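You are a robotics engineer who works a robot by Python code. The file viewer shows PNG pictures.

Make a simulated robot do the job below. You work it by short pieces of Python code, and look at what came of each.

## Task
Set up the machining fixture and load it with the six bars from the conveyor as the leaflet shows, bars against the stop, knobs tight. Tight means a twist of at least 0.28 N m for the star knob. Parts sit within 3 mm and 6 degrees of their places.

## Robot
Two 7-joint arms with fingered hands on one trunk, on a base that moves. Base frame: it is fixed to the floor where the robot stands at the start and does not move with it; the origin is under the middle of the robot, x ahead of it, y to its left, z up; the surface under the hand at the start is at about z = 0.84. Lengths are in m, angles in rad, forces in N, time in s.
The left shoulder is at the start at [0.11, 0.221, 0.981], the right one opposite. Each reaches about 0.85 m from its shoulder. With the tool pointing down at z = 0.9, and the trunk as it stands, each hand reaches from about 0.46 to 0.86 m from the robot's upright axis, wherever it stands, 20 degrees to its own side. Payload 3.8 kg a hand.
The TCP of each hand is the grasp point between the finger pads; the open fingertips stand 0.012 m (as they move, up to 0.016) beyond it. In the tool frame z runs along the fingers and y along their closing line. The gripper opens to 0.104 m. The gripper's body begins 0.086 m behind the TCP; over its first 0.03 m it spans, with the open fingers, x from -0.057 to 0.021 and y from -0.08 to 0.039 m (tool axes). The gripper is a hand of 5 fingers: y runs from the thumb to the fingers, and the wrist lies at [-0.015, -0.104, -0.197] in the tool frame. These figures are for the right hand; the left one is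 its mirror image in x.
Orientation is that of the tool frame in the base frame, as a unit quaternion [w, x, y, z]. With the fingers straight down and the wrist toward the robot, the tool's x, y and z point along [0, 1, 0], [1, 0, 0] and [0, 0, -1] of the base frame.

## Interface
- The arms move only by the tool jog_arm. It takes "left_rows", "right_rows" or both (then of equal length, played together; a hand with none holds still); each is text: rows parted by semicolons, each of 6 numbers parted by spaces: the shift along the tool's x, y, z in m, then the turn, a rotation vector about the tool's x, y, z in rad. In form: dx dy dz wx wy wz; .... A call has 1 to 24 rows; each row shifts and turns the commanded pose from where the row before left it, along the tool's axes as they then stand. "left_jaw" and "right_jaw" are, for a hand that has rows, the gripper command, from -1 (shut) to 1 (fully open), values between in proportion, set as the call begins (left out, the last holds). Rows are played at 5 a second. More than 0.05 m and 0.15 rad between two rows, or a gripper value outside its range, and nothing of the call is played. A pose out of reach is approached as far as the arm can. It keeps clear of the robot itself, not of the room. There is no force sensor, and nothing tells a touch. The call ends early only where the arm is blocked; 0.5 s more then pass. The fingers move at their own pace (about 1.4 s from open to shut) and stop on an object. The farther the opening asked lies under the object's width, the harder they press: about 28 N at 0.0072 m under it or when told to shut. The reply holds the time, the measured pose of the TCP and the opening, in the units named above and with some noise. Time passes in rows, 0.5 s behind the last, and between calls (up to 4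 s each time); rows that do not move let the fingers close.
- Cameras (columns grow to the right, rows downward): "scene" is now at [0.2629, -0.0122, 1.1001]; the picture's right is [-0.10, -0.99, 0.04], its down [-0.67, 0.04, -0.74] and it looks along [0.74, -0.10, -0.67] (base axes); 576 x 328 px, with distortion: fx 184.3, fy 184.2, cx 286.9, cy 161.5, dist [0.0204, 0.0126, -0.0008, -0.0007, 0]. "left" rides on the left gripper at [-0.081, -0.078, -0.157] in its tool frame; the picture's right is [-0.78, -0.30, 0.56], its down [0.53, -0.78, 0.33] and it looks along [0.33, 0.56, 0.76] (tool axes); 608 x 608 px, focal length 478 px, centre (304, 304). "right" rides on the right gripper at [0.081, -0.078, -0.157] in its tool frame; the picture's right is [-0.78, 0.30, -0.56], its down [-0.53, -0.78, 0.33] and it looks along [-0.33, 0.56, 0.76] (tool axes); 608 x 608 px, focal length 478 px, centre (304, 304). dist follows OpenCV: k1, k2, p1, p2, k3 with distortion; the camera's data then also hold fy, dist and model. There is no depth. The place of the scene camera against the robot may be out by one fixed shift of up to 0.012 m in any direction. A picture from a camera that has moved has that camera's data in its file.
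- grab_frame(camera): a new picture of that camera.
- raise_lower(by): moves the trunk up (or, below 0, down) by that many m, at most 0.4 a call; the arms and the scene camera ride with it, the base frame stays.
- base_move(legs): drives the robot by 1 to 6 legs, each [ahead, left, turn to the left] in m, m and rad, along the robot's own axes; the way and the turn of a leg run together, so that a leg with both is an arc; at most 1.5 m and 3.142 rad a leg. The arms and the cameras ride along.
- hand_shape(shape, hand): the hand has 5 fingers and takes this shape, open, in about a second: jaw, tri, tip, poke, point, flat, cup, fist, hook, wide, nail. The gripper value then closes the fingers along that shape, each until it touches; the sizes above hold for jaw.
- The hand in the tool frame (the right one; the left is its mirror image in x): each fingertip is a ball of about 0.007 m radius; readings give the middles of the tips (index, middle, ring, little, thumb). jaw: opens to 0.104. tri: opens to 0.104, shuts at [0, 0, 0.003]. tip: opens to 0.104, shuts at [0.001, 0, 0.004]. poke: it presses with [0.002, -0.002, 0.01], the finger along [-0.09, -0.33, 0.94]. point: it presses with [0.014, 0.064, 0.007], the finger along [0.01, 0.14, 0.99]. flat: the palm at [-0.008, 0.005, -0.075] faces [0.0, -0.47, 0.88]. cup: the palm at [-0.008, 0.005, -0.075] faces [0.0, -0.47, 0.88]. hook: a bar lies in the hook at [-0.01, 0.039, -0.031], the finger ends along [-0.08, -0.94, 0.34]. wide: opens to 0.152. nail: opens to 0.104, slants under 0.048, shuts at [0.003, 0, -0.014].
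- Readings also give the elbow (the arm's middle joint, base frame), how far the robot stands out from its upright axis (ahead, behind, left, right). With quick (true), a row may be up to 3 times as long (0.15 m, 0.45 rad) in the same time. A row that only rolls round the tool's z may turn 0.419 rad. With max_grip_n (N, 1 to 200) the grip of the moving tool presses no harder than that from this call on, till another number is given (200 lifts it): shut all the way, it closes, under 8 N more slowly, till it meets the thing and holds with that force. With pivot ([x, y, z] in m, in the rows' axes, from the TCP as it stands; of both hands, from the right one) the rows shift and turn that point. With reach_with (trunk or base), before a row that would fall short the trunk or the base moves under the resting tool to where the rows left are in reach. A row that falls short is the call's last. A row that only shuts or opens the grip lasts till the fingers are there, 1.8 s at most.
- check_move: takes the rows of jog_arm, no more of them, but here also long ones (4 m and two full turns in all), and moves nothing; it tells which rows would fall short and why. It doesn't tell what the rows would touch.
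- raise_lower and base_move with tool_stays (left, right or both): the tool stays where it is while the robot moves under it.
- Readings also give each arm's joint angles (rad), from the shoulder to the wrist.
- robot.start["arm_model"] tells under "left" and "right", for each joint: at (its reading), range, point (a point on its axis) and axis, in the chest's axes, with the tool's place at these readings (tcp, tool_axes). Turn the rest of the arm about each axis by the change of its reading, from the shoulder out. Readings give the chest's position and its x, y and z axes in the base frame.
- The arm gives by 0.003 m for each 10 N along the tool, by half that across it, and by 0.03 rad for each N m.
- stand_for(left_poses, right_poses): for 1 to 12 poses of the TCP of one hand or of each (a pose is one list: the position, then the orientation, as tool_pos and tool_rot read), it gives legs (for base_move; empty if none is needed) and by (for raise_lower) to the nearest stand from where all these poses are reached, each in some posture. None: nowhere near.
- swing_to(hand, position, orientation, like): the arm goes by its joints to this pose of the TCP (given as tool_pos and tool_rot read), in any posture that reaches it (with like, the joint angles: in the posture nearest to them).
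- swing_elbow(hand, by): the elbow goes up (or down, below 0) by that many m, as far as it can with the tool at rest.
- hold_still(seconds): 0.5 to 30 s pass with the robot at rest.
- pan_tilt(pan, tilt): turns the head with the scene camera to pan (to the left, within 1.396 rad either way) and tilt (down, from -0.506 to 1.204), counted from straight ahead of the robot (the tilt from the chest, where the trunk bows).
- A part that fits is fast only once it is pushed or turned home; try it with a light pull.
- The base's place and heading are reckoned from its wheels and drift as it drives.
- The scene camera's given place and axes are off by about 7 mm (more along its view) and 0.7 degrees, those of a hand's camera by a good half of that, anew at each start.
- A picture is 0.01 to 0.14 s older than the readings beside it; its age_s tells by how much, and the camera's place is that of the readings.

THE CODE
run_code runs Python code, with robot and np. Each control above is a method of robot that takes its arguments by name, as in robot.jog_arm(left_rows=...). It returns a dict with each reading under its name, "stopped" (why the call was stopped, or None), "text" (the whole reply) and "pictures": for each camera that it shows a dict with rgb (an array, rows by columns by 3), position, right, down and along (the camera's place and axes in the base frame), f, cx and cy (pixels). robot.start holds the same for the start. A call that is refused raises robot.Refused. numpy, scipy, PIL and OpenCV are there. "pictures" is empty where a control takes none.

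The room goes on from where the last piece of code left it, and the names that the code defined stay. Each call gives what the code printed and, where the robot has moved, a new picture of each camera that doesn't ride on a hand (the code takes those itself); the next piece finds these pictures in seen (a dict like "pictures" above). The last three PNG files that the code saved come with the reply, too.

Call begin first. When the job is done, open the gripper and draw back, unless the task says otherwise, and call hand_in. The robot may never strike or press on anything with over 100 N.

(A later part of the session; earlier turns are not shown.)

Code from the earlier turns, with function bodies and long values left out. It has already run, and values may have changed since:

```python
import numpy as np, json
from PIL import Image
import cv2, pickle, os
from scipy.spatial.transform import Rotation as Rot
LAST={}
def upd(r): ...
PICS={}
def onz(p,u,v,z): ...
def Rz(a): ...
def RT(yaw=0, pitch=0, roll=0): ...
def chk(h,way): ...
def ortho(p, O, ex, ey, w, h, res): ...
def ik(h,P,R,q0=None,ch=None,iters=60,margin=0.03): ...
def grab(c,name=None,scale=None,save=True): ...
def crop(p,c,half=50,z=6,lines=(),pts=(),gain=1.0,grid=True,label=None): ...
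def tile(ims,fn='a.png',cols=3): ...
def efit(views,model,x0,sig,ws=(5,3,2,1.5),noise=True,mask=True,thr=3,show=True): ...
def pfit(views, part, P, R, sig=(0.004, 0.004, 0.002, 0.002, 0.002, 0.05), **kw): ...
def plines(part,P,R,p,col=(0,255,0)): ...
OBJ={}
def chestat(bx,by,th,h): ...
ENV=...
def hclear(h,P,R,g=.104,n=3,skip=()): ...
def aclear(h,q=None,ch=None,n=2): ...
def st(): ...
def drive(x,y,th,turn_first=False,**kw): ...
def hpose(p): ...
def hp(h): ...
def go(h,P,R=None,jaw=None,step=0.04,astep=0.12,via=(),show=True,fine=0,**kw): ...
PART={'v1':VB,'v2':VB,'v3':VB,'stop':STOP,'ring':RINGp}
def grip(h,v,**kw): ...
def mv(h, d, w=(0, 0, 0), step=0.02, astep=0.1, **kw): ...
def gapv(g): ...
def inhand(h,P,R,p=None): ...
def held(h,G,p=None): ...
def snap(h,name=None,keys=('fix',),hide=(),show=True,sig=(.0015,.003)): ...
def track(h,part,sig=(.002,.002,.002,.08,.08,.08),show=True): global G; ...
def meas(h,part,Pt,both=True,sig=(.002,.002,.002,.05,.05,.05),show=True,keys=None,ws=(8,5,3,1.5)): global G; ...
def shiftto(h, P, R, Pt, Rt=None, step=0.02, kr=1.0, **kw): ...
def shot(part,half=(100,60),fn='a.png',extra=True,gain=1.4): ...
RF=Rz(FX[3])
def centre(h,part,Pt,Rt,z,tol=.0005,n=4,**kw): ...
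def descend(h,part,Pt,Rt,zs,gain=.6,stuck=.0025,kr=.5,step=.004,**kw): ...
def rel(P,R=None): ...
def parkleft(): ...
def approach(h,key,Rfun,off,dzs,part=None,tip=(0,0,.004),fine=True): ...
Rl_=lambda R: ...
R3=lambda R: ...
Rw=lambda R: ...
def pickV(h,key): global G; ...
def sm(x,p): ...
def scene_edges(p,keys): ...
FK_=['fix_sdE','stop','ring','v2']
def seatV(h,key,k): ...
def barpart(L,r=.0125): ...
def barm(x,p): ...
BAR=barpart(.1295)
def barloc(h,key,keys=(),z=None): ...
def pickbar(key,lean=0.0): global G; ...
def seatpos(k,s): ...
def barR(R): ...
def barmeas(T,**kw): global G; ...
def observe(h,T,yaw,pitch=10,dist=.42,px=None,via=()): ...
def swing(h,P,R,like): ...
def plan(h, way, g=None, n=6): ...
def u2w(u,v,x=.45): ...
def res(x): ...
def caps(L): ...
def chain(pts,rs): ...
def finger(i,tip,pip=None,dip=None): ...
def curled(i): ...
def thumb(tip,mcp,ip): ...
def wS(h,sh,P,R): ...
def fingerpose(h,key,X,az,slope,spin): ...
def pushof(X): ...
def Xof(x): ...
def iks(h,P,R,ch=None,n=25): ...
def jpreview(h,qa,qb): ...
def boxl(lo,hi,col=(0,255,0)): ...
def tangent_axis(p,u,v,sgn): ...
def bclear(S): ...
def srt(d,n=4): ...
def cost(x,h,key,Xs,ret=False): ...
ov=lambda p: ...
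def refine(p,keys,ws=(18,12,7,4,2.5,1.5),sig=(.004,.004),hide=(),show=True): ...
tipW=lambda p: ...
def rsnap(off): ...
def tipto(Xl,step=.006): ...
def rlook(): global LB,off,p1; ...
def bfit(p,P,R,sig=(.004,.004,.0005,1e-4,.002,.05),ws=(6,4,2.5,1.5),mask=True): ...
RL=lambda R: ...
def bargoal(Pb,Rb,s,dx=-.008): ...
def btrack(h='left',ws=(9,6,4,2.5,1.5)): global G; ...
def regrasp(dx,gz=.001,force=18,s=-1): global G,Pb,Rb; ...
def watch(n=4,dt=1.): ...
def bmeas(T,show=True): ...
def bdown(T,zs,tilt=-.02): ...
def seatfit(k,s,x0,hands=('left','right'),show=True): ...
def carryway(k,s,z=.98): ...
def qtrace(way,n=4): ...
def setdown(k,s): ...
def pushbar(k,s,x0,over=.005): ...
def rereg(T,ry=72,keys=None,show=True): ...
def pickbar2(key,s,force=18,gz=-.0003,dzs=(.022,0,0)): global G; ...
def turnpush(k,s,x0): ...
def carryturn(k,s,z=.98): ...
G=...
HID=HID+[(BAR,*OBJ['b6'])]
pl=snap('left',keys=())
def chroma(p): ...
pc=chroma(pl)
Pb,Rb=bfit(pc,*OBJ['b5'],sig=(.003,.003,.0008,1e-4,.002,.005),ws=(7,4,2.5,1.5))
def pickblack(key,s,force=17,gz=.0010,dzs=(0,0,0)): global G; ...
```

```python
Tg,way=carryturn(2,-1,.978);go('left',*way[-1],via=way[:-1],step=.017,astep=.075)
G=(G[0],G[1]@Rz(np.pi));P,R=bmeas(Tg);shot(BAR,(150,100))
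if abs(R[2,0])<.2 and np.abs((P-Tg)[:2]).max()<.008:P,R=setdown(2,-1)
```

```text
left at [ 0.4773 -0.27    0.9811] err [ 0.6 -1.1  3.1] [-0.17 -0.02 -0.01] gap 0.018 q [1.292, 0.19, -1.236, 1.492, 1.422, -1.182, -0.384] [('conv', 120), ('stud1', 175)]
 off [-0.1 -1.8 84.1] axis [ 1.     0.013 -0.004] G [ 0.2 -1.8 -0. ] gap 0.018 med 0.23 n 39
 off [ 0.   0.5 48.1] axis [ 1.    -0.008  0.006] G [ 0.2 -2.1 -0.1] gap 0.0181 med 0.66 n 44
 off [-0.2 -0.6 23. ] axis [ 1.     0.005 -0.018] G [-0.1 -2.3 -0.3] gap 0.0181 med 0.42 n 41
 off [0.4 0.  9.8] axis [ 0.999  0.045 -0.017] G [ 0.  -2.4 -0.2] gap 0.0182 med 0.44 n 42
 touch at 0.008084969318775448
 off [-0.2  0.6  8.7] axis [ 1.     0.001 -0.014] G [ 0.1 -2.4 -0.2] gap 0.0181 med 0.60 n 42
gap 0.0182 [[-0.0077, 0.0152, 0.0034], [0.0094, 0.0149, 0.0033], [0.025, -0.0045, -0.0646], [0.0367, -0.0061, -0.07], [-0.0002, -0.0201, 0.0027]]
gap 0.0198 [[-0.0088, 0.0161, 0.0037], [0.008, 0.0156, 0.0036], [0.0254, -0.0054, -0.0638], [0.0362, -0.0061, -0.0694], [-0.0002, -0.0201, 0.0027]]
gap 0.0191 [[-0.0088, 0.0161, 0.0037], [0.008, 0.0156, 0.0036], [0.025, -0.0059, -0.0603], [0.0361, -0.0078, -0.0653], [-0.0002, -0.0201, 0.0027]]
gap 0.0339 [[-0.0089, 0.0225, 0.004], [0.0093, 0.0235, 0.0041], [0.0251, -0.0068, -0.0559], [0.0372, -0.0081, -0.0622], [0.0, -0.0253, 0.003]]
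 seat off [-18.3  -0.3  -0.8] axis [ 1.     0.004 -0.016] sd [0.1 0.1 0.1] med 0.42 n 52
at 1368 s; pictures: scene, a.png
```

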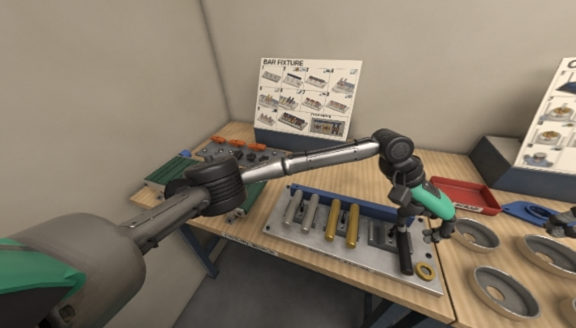

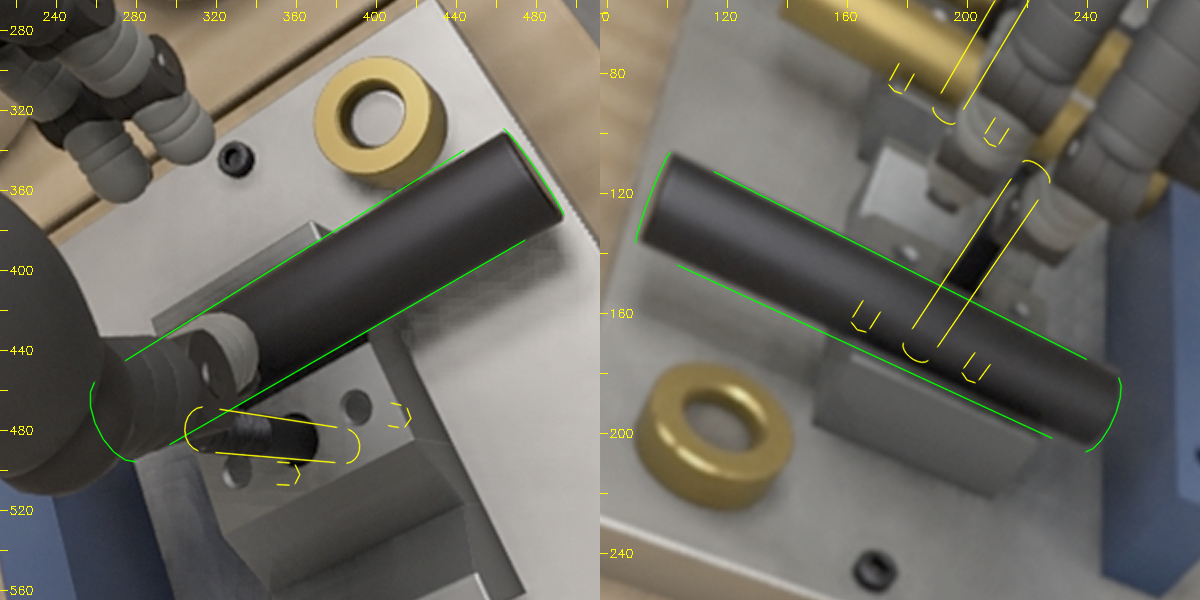

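```python
pushbar(2,-1,-.0185,over=.0055);P,R=seatfit(2,-1,0);shot(BAR,(150,100))
OBJ['b5']=(seatpos(2,-1),RF);HID=HID+[(BAR,*OBJ['b5'])];PART['b5']=BAR
for bx,by in[(.041,-.38),(.05,-.40),(.06,-.42)]:
    ch=chestat(bx,by,0,.2)
    print(by,[(np.round(q,2),round(e,3)) for q,e in[ik('left',np.array(X),RT(np.pi/2),np.array([1.8,.8,-1.9,1.8,1.2,-1.7,2.5]),ch) for X in([.477,-.211,.975],[.506,.335,.925])]])
```

```text
pushed; off [ 0.1 -0.5 -0.6] hand err [-1.4 -0.1 -1. ] [0.008, 0.0099, 0.0042] None [1.138, 0.293, -1.351, 1.693, 1.258, -1.059, -0.278]
 seat off [ 0.8 -0.3 -0.2] axis [ 1.    -0.008 -0.018] sd [0.2 0.1 0.2] med 0.35 n 41
-0.38 [(array([ 1.79,  0.59, -1.83,  1.86,  1.43, -1.97,  2.8 ]), 0.0), (array([ 1.77,  1.23, -2.08,  0.98,  1.15, -1.15,  1.51]), 0.0)]
-0.4 [(array([ 1.81,  0.66, -1.85,  1.93,  1.41, -1.97,  2.79]), 0.0), (array([ 1.76,  1.23, -2.08,  0.91,  1.18, -1.11,  1.45]), 0.0)]
-0.42 [(array([ 1.82,  0.74, -1.86,  2.  ,  1.39, -1.97,  2.78]), 0.0), (array([ 1.75,  1.23, -2.09,  0.84,  1.22, -1.07,  1.39]), 0.0)]
at 1381 s; pictures: scene, a.png
```

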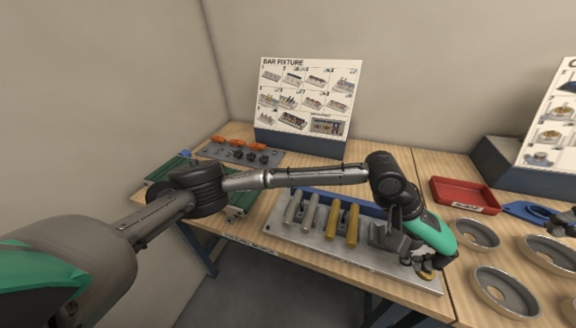

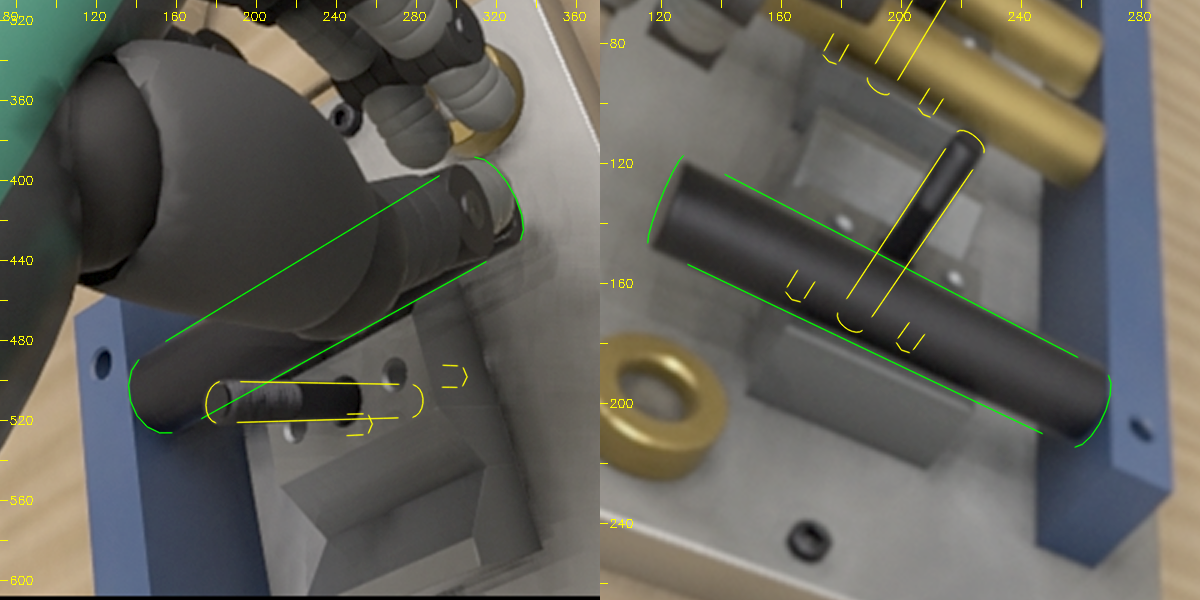

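```python
go('left',np.array([.52,.14,1.03]),RT(-1.),via=[(np.array([.44,-.25,1.0]),RT(-np.pi/2))],jaw=gapv(.044))
go('right',np.array([.50,-.22,1.04]),RT(np.radians(72),np.radians(10)))
upd(robot.pan_tilt(pan=-.8,tilt=.5));s1=grab('scene','s1',save=False);upd(robot.pan_tilt(pan=.35,tilt=.6))
Image.fromarray(cv2.resize(s1['rgb'],None,fx=2,fy=2,interpolation=cv2.INTER_CUBIC)).save('a.png');st()
```

```text
left at [0.5201 0.1408 1.0268] err [ 0.1  0.8 -3.2] [-0.27  0.18 -0.23] gap 0.0418 q [1.079, 1.251, -0.876, 1.827, 1.759, -1.185, -0.524] [('lwall', 169), ('conv', 225)]
right at [ 0.498  -0.2193  1.0413] err [-2.   0.7  1.3] [-0.26  0.05 -0.14] gap 0.0971 q [1.496, 1.056, -1.374, 1.936, 1.881, -0.915, -0.501] [('stud3', 255), ('stop', 283)]
left [0.5202 0.1405 1.0262] z [-0.0018 -0.0054 -1.    ] gap 0.0418 q [1.122, 1.26, -0.927, 1.829, 1.773, -1.173, -0.525] elb [0.1789 0.3721 1.171 ] [('lwall', 169), ('conv', 227)] [('conv', 78), ('stop', 124)]
right [ 0.499  -0.2185  1.0406] z [ 0.0538  0.1628 -0.9852] gap 0.0971 q [1.496, 1.059, -1.372, 1.936, 1.883, -0.913, -0.504] elb [ 0.2395 -0.5798  1.1892] [('stud3', 256), ('stop', 284)] [('stud3', 86), ('stud2', 107)]
base [ 0.0426 -0.1219 -0.0036] chest [ 0.0321 -0.1198  1.214 ] pitch 0.078 trunk [-0.285, 0.172] out [0.544, 0.375, 0.563, 0.532] t 1393.0
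at 1393 s; pictures: scene, a.png
```

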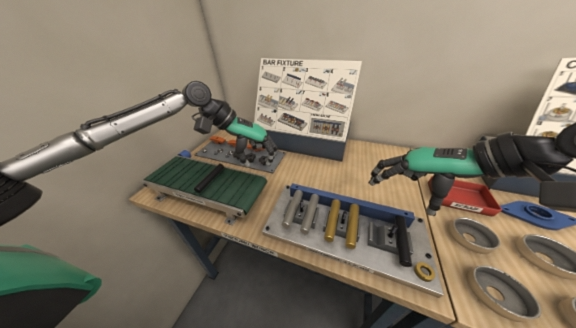

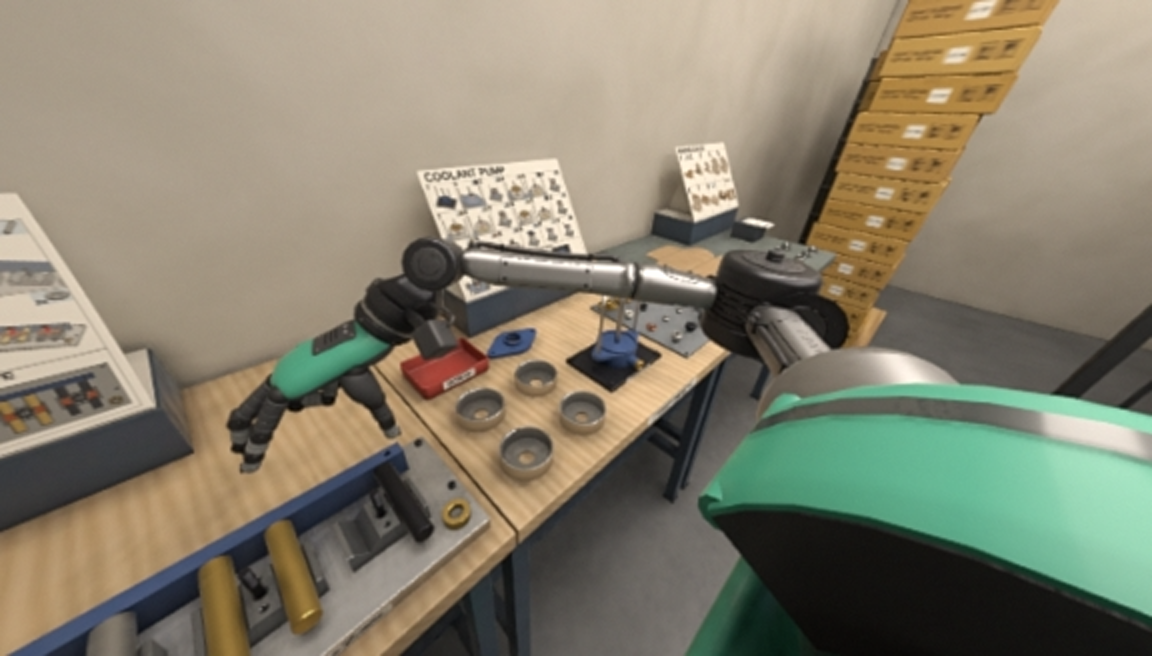

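```python
print(onz(s1,308,180,.86),onz(s1,284,181,.85),onz(s1,306,196,.85))
ENV['pump']=([.40,-1.05,.84],[.62,-.76,1.08]);print(ENV['stop'])
drive(.045,-.42,0);rereg([.49,-.25,.89])
Pb=OBJ['b3'][0];way=[(np.array([.55,-.05,1.04]),RT(0)),(np.array([.54,.15,1.02]),RT(np.pi/2)),(Pb+[0,0,.05],RT(np.pi/2))];qtrace(way+[(Pb,RT(np.pi/2))]);print(chk('left',way+[(Pb,RT(np.pi/2))]).split('\n')[0])
```

```text
[ 0.5169 -0.7582  0.86  ] [ 0.5925 -0.6826  0.85  ] [ 0.4631 -0.6787  0.85  ]
([0.56, -0.3, 0.86], [0.583, 0.06, 0.906])
 observer right [ 0.4967 -0.4822  1.0175] [('pump', 138), ('table', 152)] [('pump', 70), ('table', 284)] [ 0. -1.  0.]
fit [ 0.0015 -0.0031  0.0005  0.0012] sd*1e3 [0.41 0.39 0.31 0.73] n 808 med px 0.35 inl 0.74
base [ 0.0386 -0.4172 -0.0078]
   q [ 1.15  1.43 -0.96  1.91  1.24 -1.13  0.52] e 0.000
   q [ 1.22  1.2  -0.98  1.4   0.74 -1.78  1.6 ] e 0.000
   q [ 1.23  1.17 -0.98  0.76  0.72 -1.33  1.19] e 0.000
   q [ 1.15  1.13 -1.    0.7   0.74 -1.22  1.23] e 0.000
every row is in reach
at 1402 s; pictures: scene, a.png
```

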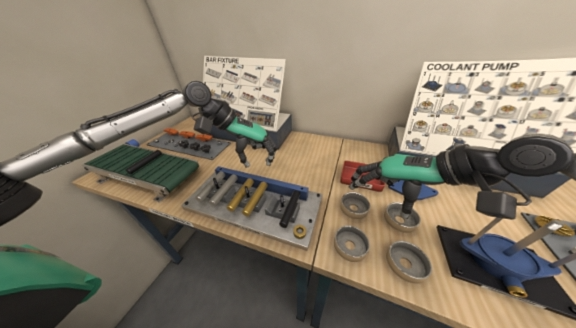

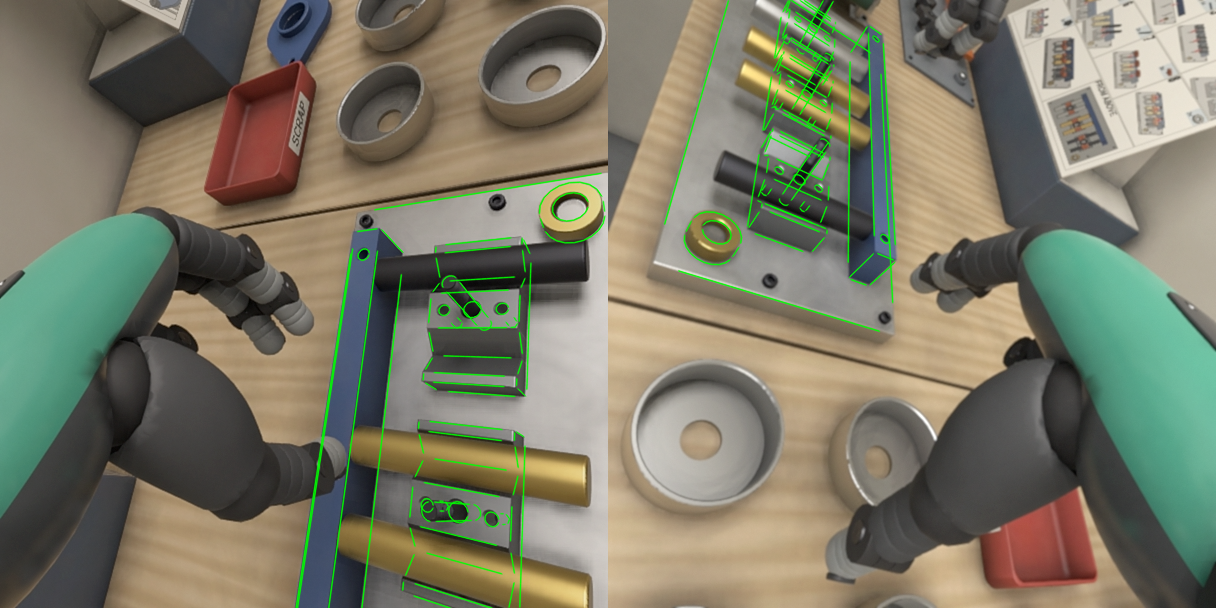

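```python
ENV['pump']=([.44,-.85,.84],[.60,-.69,1.08]);print(aclear('right'),hclear('right',*hp('right')))
way[0]=(np.array([.58,-.05,1.04]),RT(.2));go('left',*way[-1],via=way[:-1]);print(LAST['left_elbow'])
upd(robot.swing_elbow(hand='left',by=.045));print(LAST['left_joint angles'],LAST['left_elbow'])
go('left',OBJ['b3'][0]+[0,.002,.022],RT(np.pi/2),step=.012)
G=(np.array([0,-.002,0]),np.eye(3));Tg,way=carryway(2,1,.975);qtrace(way)
pl=snap('left',keys=());Pb,Rb=bfit(chroma(pl),*OBJ['b3'],sig=(.003,.003,.0008,1e-4,.002,.005),ws=(9,7,4,2.5,1.5))
Image.fromarray(crop(pl,(360,380),160,3,plines(BAR,Pb,Rb,pl),gain=1.8)).save('a.png')
```

```text
[('pump', 72), ('table', 285)] [('pump', 91), ('table', 152), ('stop', 170)]
left at [0.5041 0.3341 0.9724] err [-1.9  1.  -1.9] [ 0.13 -0.02  0.14] gap 0.0418 q [1.239, 1.187, -1.009, 0.778, 0.742, -1.325, 1.204] [('conv', 188), ('stud1', 258)]
[0.1642, -0.0025, 1.1723]
[1.7, 1.201, -1.861, 0.764, 1.129, -1.187, 1.306] [0.1657, -0.0033, 1.2131]
left at [0.5075 0.3351 0.9472] err [ 1.5 -0.1  0.9] [ 0.06 -0.08  0.11] gap 0.0418 q [1.625, 1.169, -1.85, 0.709, 1.159, -1.133, 1.311] [('conv', 161), ('stud1', 251)]
   q [ 1.69  1.19 -1.84  0.74  1.13 -1.19  1.29] e 0.000
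   q [ 1.79  1.24 -1.85  1.67  1.02 -1.7   2.02] e 0.000
   q [ 1.76  0.72 -1.82  1.91  1.35 -1.98  2.73] e 0.000
 bar [0.5075 0.3323 0.9239] yaw -0.001 n 23 med 0.24
at 1415 s; pictures: scene, a.png
```

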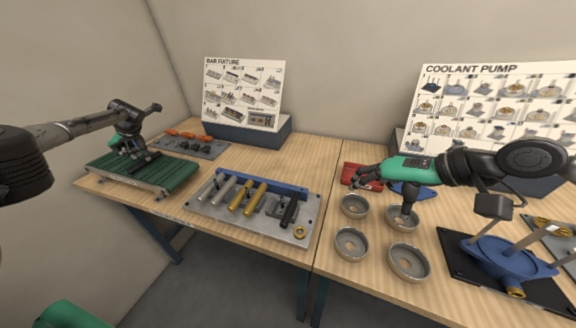

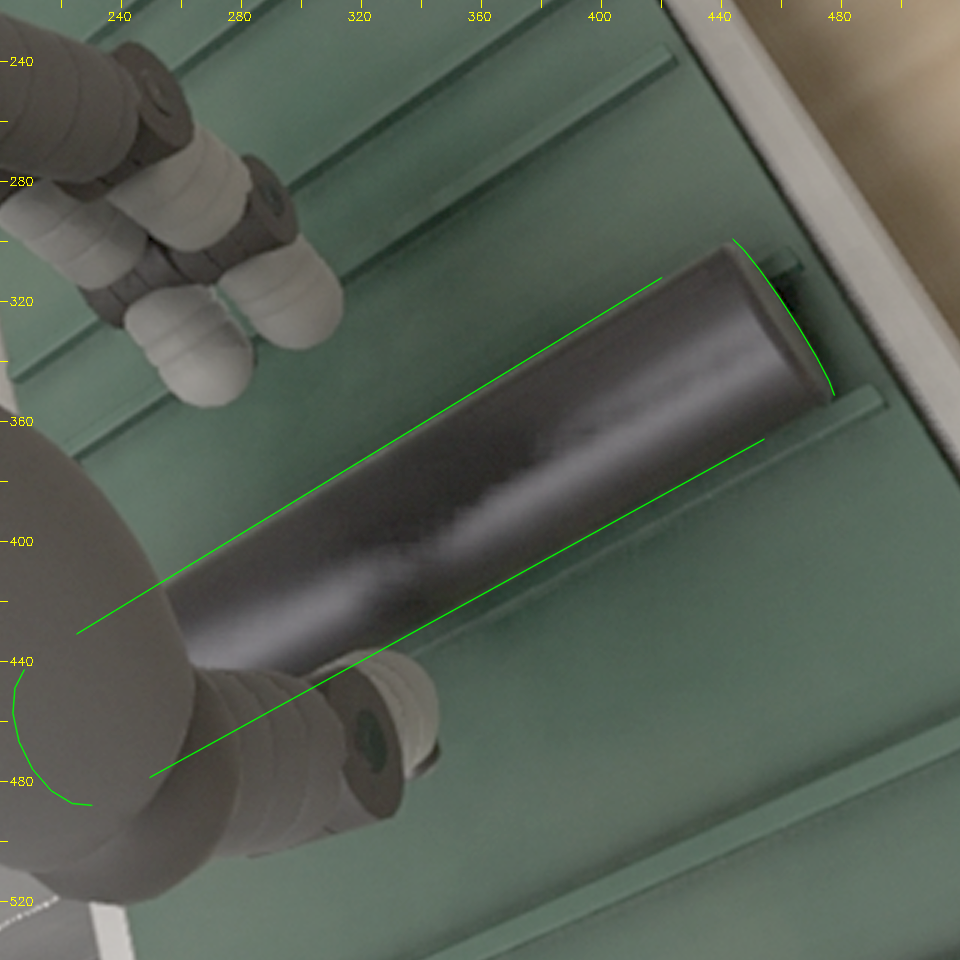

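```python
OBJ['b3']=(Pb,Rb);P,R=pickblack('b3',1)
if -.001<G[0][2]<.0021 and abs(R[2,0])<.06 and abs(G[0][0])<.003 and len(efit.r)>12:
    Tg,way=carryway(2,1,.977);go('left',*way[-1],via=way[:-1],step=.016)
    P,R=bmeas(Tg);shot(BAR,(150,100))
    if abs(R[2,0])<.2 and np.abs((P-Tg)[:2]).max()<.008:P,R=setdown(2,1)
```

```text
bar [0.5075 0.3323 0.9237] yaw -0.001 n 25 med 0.24
  move [ -0.7  -0.6 -22.8]
 bar [0.5052 0.3344 0.9238] yaw -0.002 n 24 med 0.28
  move [ 1.1  0.5 -1.1]
 bar [0.5063 0.3356 0.9237] yaw -0.002 n 24 med 0.24
  move [-0.4  1.3 -1.2]
gap 0.0174 [[-0.0084, 0.0132, 0.0038], [0.0089, 0.0132, 0.0042], [0.0249, -0.0071, -0.0573], [0.0359, -0.0081, -0.0639], [-0.0006, -0.0199, 0.0035]]
 G [ 0.  -4.1 -0.9] axis [ 1.    -0.006  0.026] [0.5069 0.3325 0.9436] [[-0.0098, 0.0133, 0.0042], [0.0099, 0.0125, 0.0042], [0.0247, -0.0039, -0.0659], [0.0367, -0.0058, -0.07], [-0.0006, -0.0199, 0.0035]] med 0.21 n 19
left at [ 0.4743 -0.2113  0.977 ] err [-2.5 -2.4  0. ] [-0.36 -0.4  -0.26] gap 0.0156 q [1.897, 0.693, -1.984, 1.925, 1.429, -1.868, 2.758] [('stud3', 204), ('stop', 244)]
 off [-4.5 -1.2 81.5] axis [ 0.999 -0.052  0.015] G [ 1.1 -4.   0.1] gap 0.0156 med 0.50 n 41
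 off [ 0.2 -1.  47.2] axis [ 1.    -0.007 -0.   ] G [ 0.8 -3.8  2.2] gap 0.016 med 0.29 n 43
 off [ 1.7 -0.9 24. ] axis [ 0.997  0.054 -0.056] G [-0.3 -4.8 -0.2] gap 0.0161 med 0.34 n 41
 off [-0.7  0.3  9.9] axis [ 0.999  0.009 -0.049] G [ 0.1 -4.7  0.9] gap 0.016 med 0.34 n 38
 touch at 0.007020676691631422
 off [-0.1  0.6  8.4] axis [ 0.999 -0.002 -0.032] G [ 0.2 -4.5  0.8] gap 0.0161 med 0.31 n 35
gap 0.0156 [[-0.0086, 0.0127, 0.0037], [0.008, 0.0127, 0.0028], [0.0247, -0.0039, -0.0659], [0.0367, -0.0058, -0.07], [0.0008, -0.0207, 0.0033]]
gap 0.0177 [[-0.0079, 0.014, 0.0036], [0.008, 0.0127, 0.0028], [0.0247, -0.0048, -0.0639], [0.0374, -0.0065, -0.0703], [0.0008, -0.0207, 0.0033]]
gap 0.0169 [[-0.0085, 0.0143, 0.0044], [0.0088, 0.0131, 0.004], [0.0248, -0.0062, -0.0608], [0.036, -0.0074, -0.0661], [0.0003, -0.0224, 0.0037]]
gap 0.0368 [[-0.0075, 0.024, 0.0038], [0.0087, 0.0233, 0.0039], [0.0254, -0.0068, -0.0555], [0.0371, -0.0092, -0.0621], [0.0017, -0.0271, 0.0015]]
 seat off [-18.5   1.4  -2.4] axis [ 1.    -0.002 -0.002] sd [0.1 0.1 0.2] med 0.30 n 47
at 1453 s; pictures: scene, a.png
```

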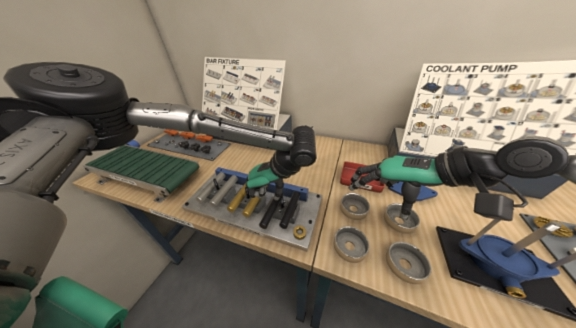

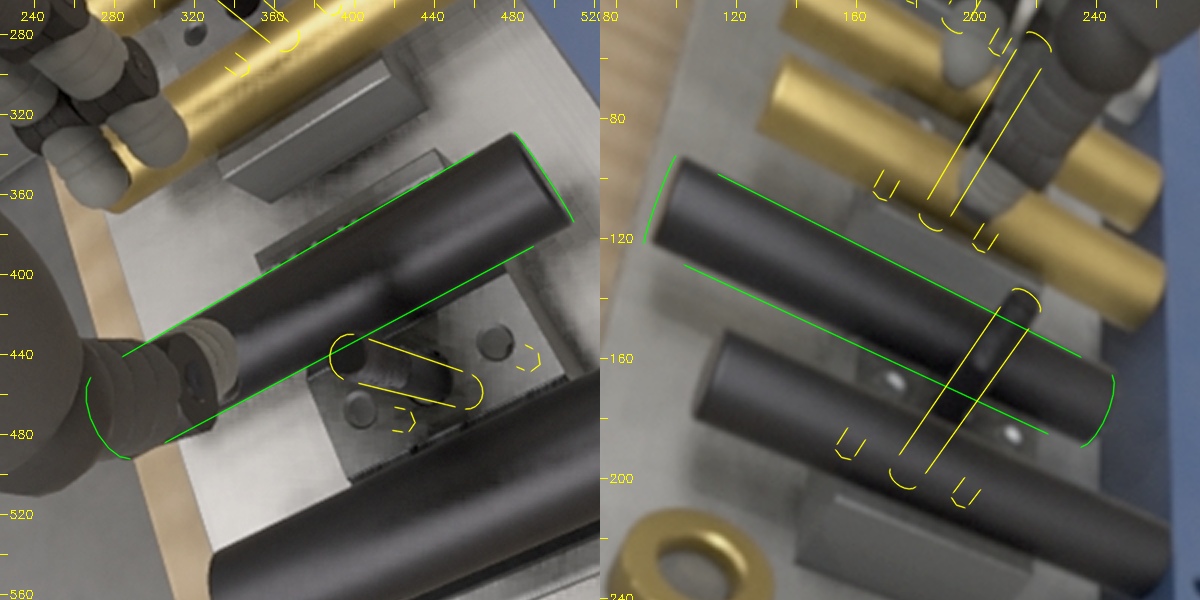

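```python
turnpush(2,1,-.0175)
OBJ['b3']=(seatpos(2,1),RF);HID=HID+[(BAR,*OBJ['b3'])];PART['b3']=BAR
print(LAST['left_joint angles']);qtrace([(np.array([.40,-.085,.95]),RT(-np.pi/2)),(np.array([.40,-.085,.90]),RT(-np.pi/2))])
```

```text
left at [ 0.4505 -0.2112  0.9788] err [ 0.5  1.8 -1.2] [-0.1  -0.17 -0.27] gap 0.0318 q [1.979, 1.246, -2.042, 1.934, 2.196, -1.03, -1.124] [('stud2', 192), ('stud1', 214)]
[0.75, 1.112, -0.595, 1.937, 1.798, -1.415, -0.935] [('stud2', 193), ('stud1', 203)]
 pushed; off [ 1.2 -1.  -0.3] hand err [-0.3  0.8 -3.2] [0.0078, 0.0089, 0.0049] None [0.51, 1.213, -0.616, 1.998, 1.759, -1.206, -1.061]
 seat off [ 1.3 -0.4 -1.2] axis [ 1.     0.    -0.007] sd [0.2 0.1 0.2] med 0.28 n 39
[0.56, 1.265, -0.546, 2.065, 1.841, -1.272, -0.986]
   q [ 0.36  1.64 -0.49  1.91  2.22 -1.2  -1.44] e 0.000
   q [ 0.31  1.55 -0.53  1.87  2.14 -1.15 -1.48] e 0.000
at 1478 s; pictures: scene, a.png
```

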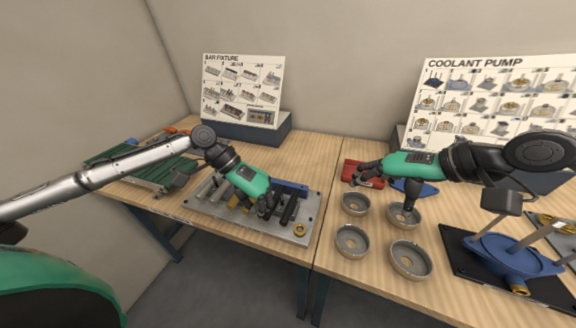

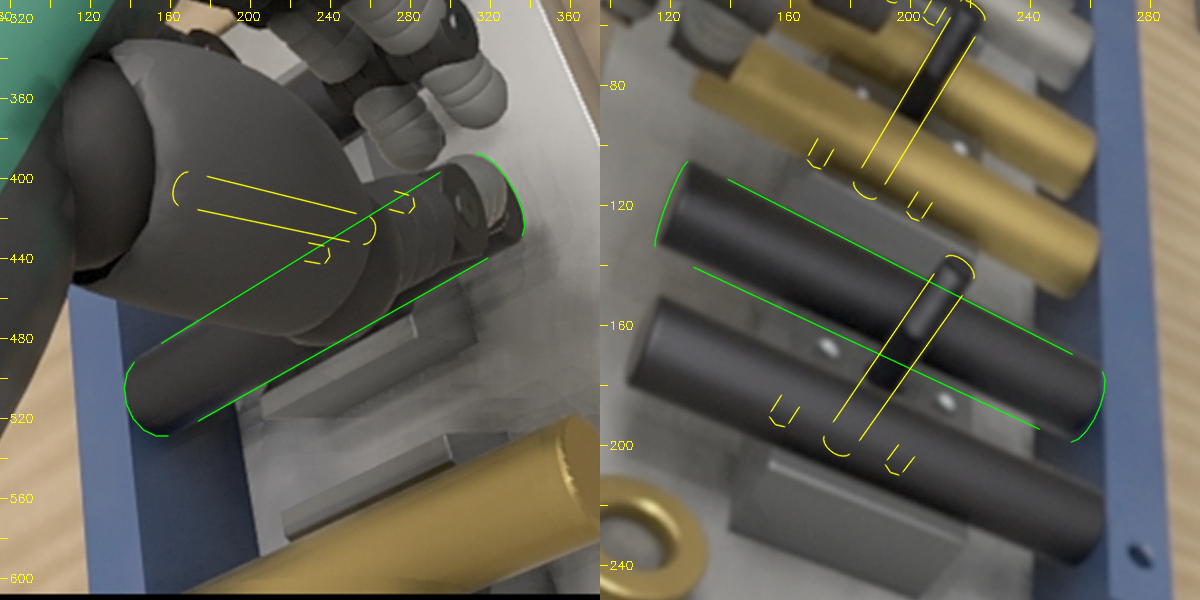

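```python
go('left',np.array([.54,-.24,1.03]),RT(-1.2),via=[(np.array([.44,-.215,1.0]),RT(-np.pi/2))],jaw=gapv(.06))
go('right',np.array([.50,-.60,1.06]),RT(.9,.1));drive(.06,-.14,0);rereg([.49,-.12,.89],show=False)
ims=[]
for y in(.07,-.05,-.17):
    go('left',np.array([.6405,y,.97]),RT(-np.pi/2),show=False);p=snap('left',keys=FK_,hide=HID);print(p['position'],LAST['left_joint angles'])
    yc=y-.07;im=ortho(p,np.array([.585,yc+.055,.9035]),np.array([0,-1.,0]),np.array([-1.,0,0]),.11,.05,.0001);ims.append(im)
tile(ims,cols=1)
```

```text
left at [ 0.5394 -0.2403  1.0282] err [-0.6 -0.3 -1.8] [0.37 0.02 0.1 ] gap 0.0588 q [0.997, 0.876, -0.651, 1.747, 1.545, -1.442, -0.532] [('conv', 200), ('stud2', 209)]
right at [ 0.5029 -0.6016  1.0582] err [ 2.9 -1.6 -1.8] [-0.21  0.27  0.03] gap 0.0971 q [1.562, 1.271, -1.351, 2.047, 1.719, -0.967, -0.164] [('pump', 119), ('table', 333)]
 observer right [ 0.4967 -0.3522  1.0175] [('stud3', 91), ('stop', 116)] [('pump', 155), ('table', 304)] [1. 0. 0.]
fit [-0.001   0.0036  0.      0.0024] sd*1e3 [0.39 0.37 0.3  0.68] n 753 med px 0.39 inl 0.75
base [ 0.0634 -0.1453 -0.0152]
 snap left [-1.2 -0.1  2.2  2.4  0.8  0.8] n 225 med 0.24
[0.5558 0.1515 1.1293] [1.175, 0.602, -0.742, 1.058, 1.581, -1.621, -1.25]
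 snap left [-0.2 -0.7  2.3  2.4  1.  -0.4] n 196 med 0.20
[0.5555 0.0322 1.1305] [1.185, 0.415, -0.792, 1.117, 1.487, -1.529, -1.051]
 snap left [-0.9 -1.   1.   1.5  1.   0.1] n 176 med 0.33
[ 0.5563 -0.0892  1.1281] [1.258, 0.161, -0.888, 0.974, 1.412, -1.419, -0.944]
at 1496 s; pictures: scene, a.png
```

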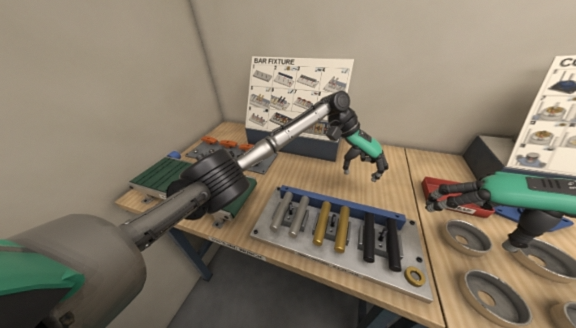

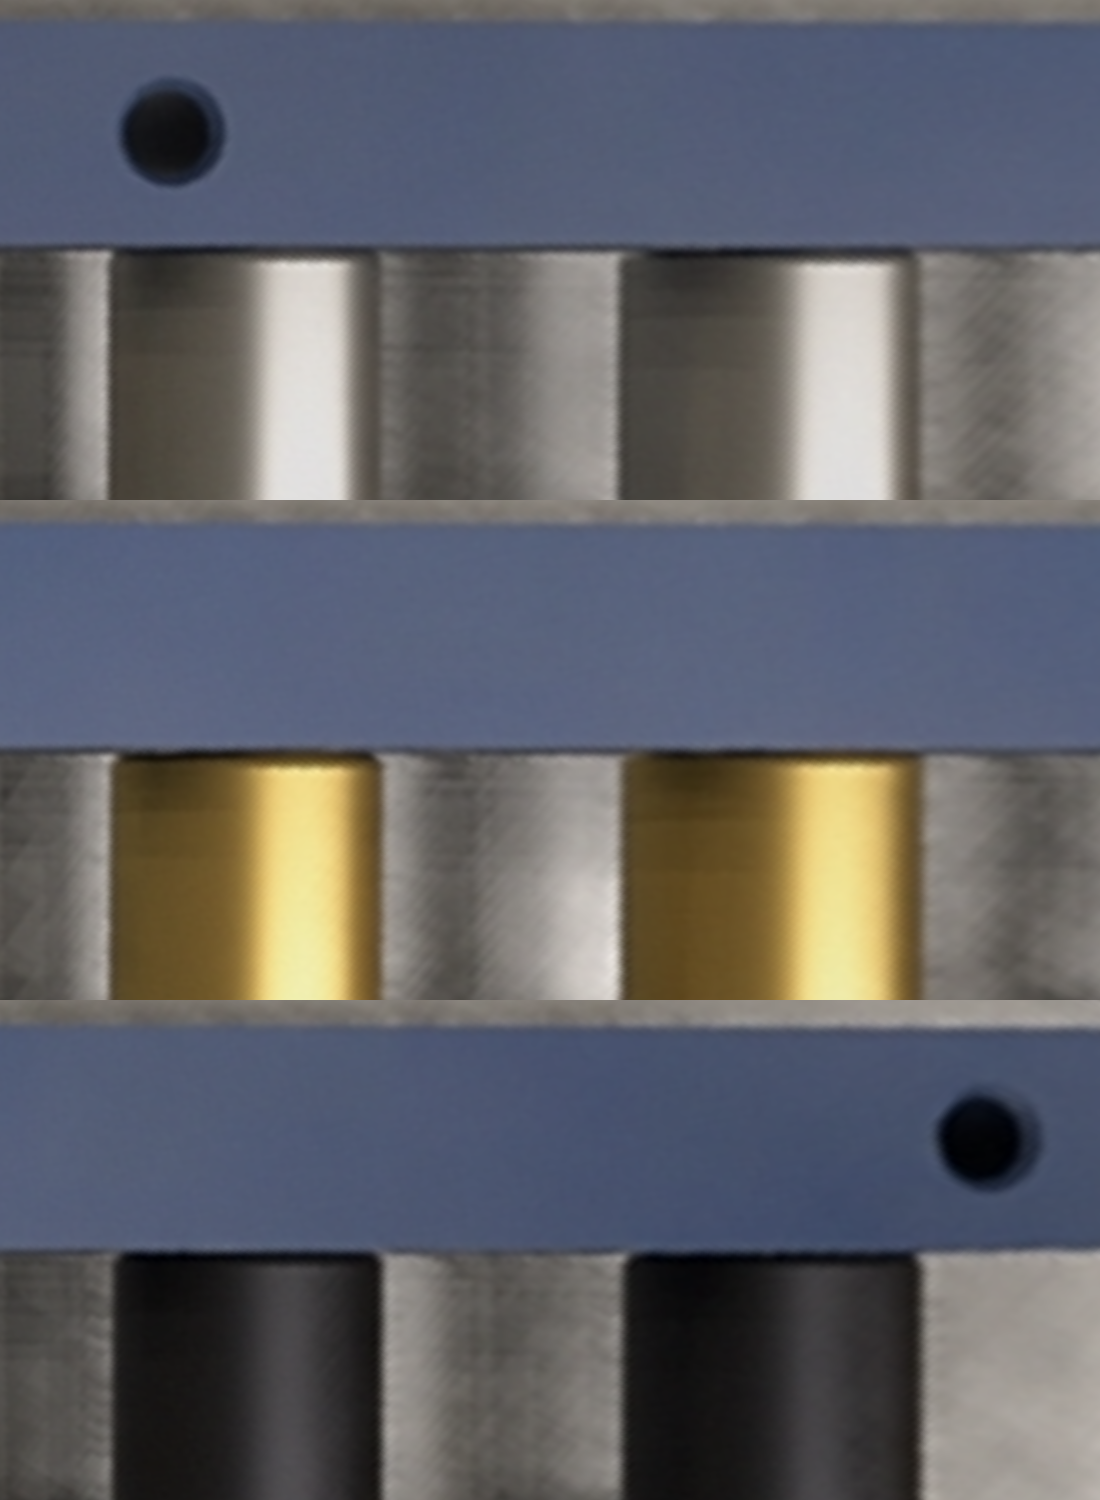

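```python
print(list(PICS.keys()))
tile([PICS[k]['rgb'] for k in('tl0','tl1','tl2','tl3','tl4','cl11')],cols=3)
```

```text
['s0', 's1', 's2', 'scene', 'left', 'right', 's3', 's4', 's5', 's6', 'L1', 'L2', 'L3', 'L4', 's7', 'cl0', 'cl1', 'cl3', 'cl4', 'cl5', 'cl6', 'cl7', 'cl8', 'cl9', 'cl10', 'cl11', 'cr0', 'cr1', 'cr2', 'cr3', 'cr4', 'cr5', 'cr6', 'cr7', 'cr8', 'cr9', 'cr10', 'cr11', 'B1', 'tl0', 'tl1', 'tl2', 'tl3', 'tl4', '_right', 'a1', 'a2', 'a3', 'a4', 'a5', 'a6', 'a7', 'a8', 'a9', 'b0', 'b1', 'b2', 't_tri', 't_tip', 't_nail', 'b3', 'b4', 'b5', 'b6', '_left', 'l', 'r', 'm0', 'm1', 'm2', 'm3', 'r1', 'r2', 'c1', 'c2', 'f0', 'f1', 'f2', 'f3', 'u0', 'u1', 'u2', 'u3', 'u4', 'u5', 'sh_point', 'sh_poke', 'sh_tip', 'sh_nail', 'sh_hook', 'sh_flat', 'v0', 'v1_', 'v2_', 's', 'r0']
at 1496 s; pictures: a.png
```

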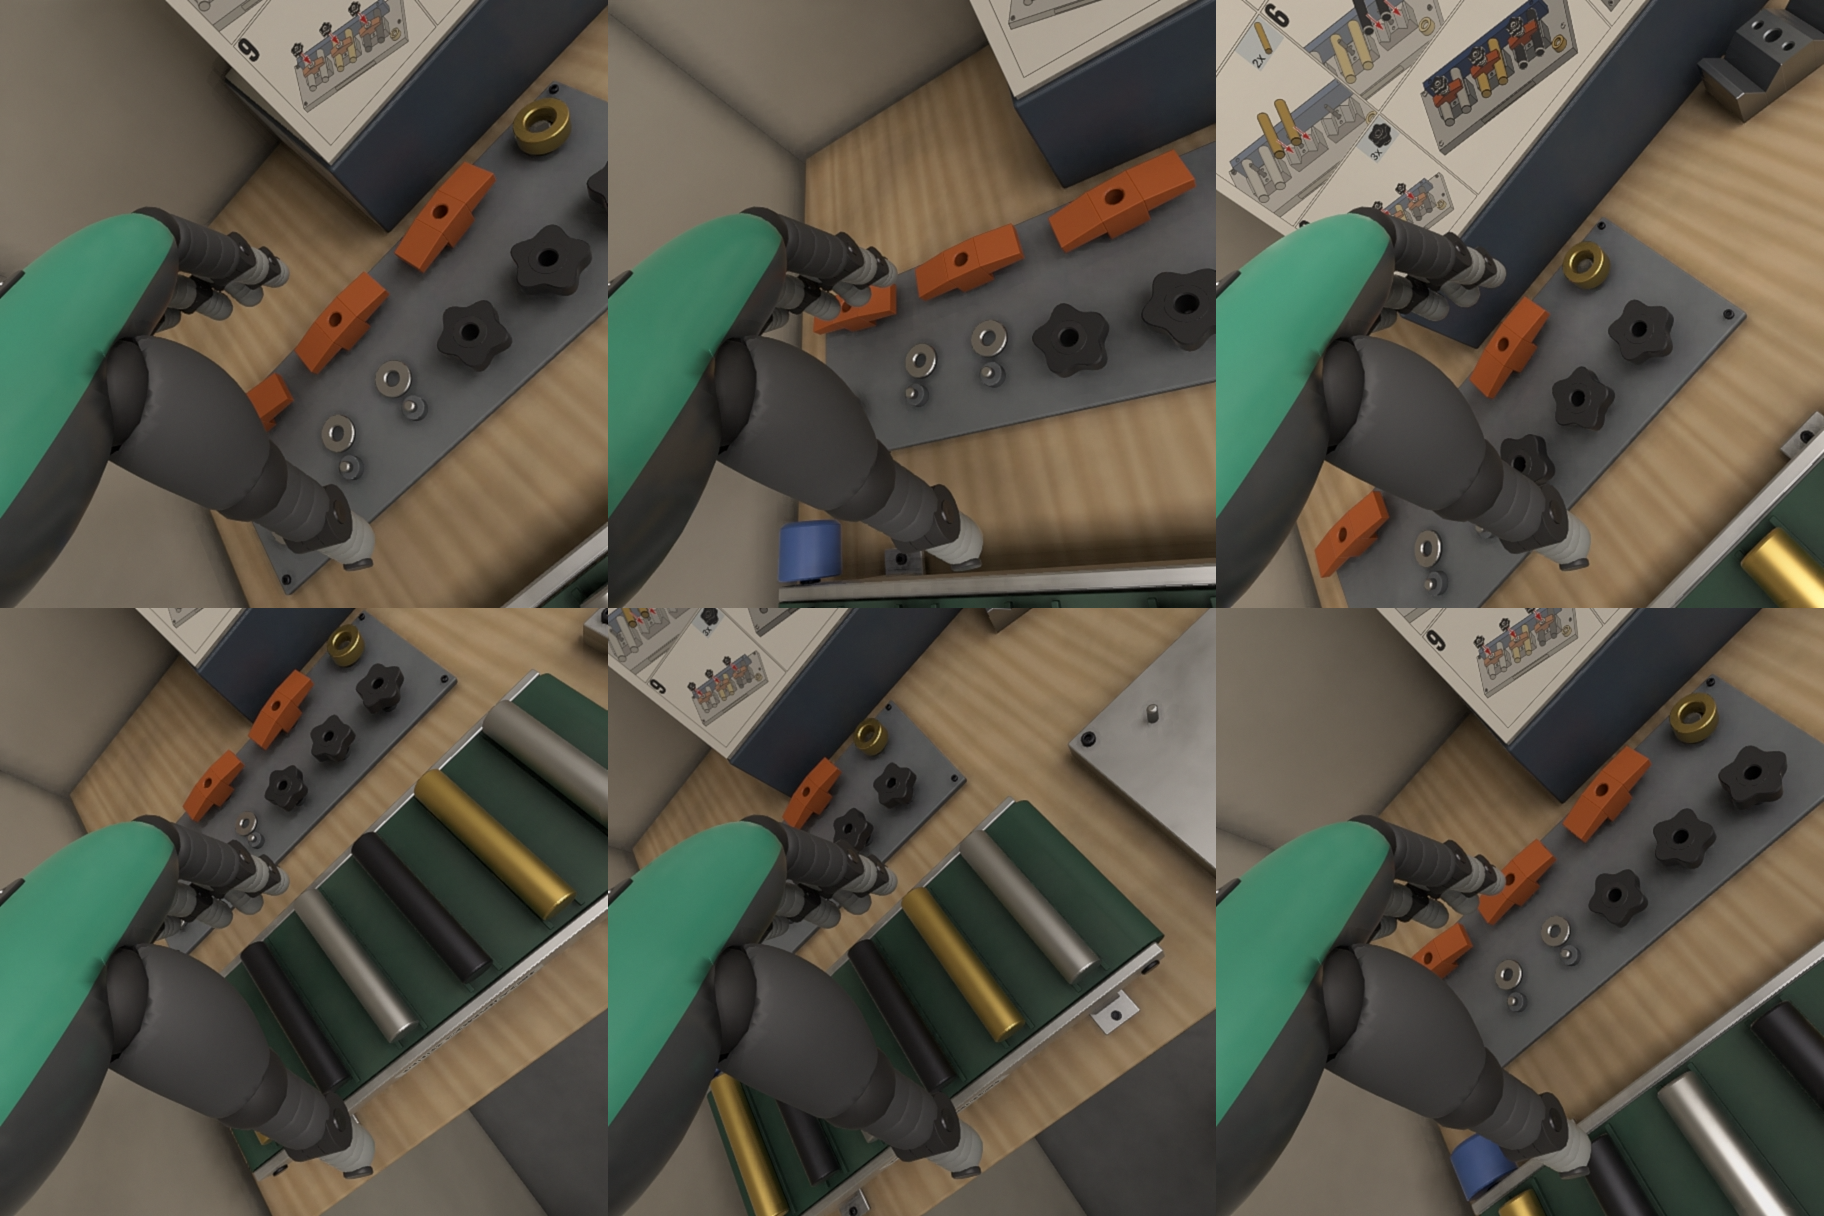

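```python
c=np.array([.786,.308,.875]);tile([crop(k,c,h_,z,gain=1.5) for k,h_,z in(('tl0',75,5),('tl1',75,5),('tl2',62,6),('cl11',62,6))],cols=2)
```

```text
at 1496 s; pictures: a.png
```

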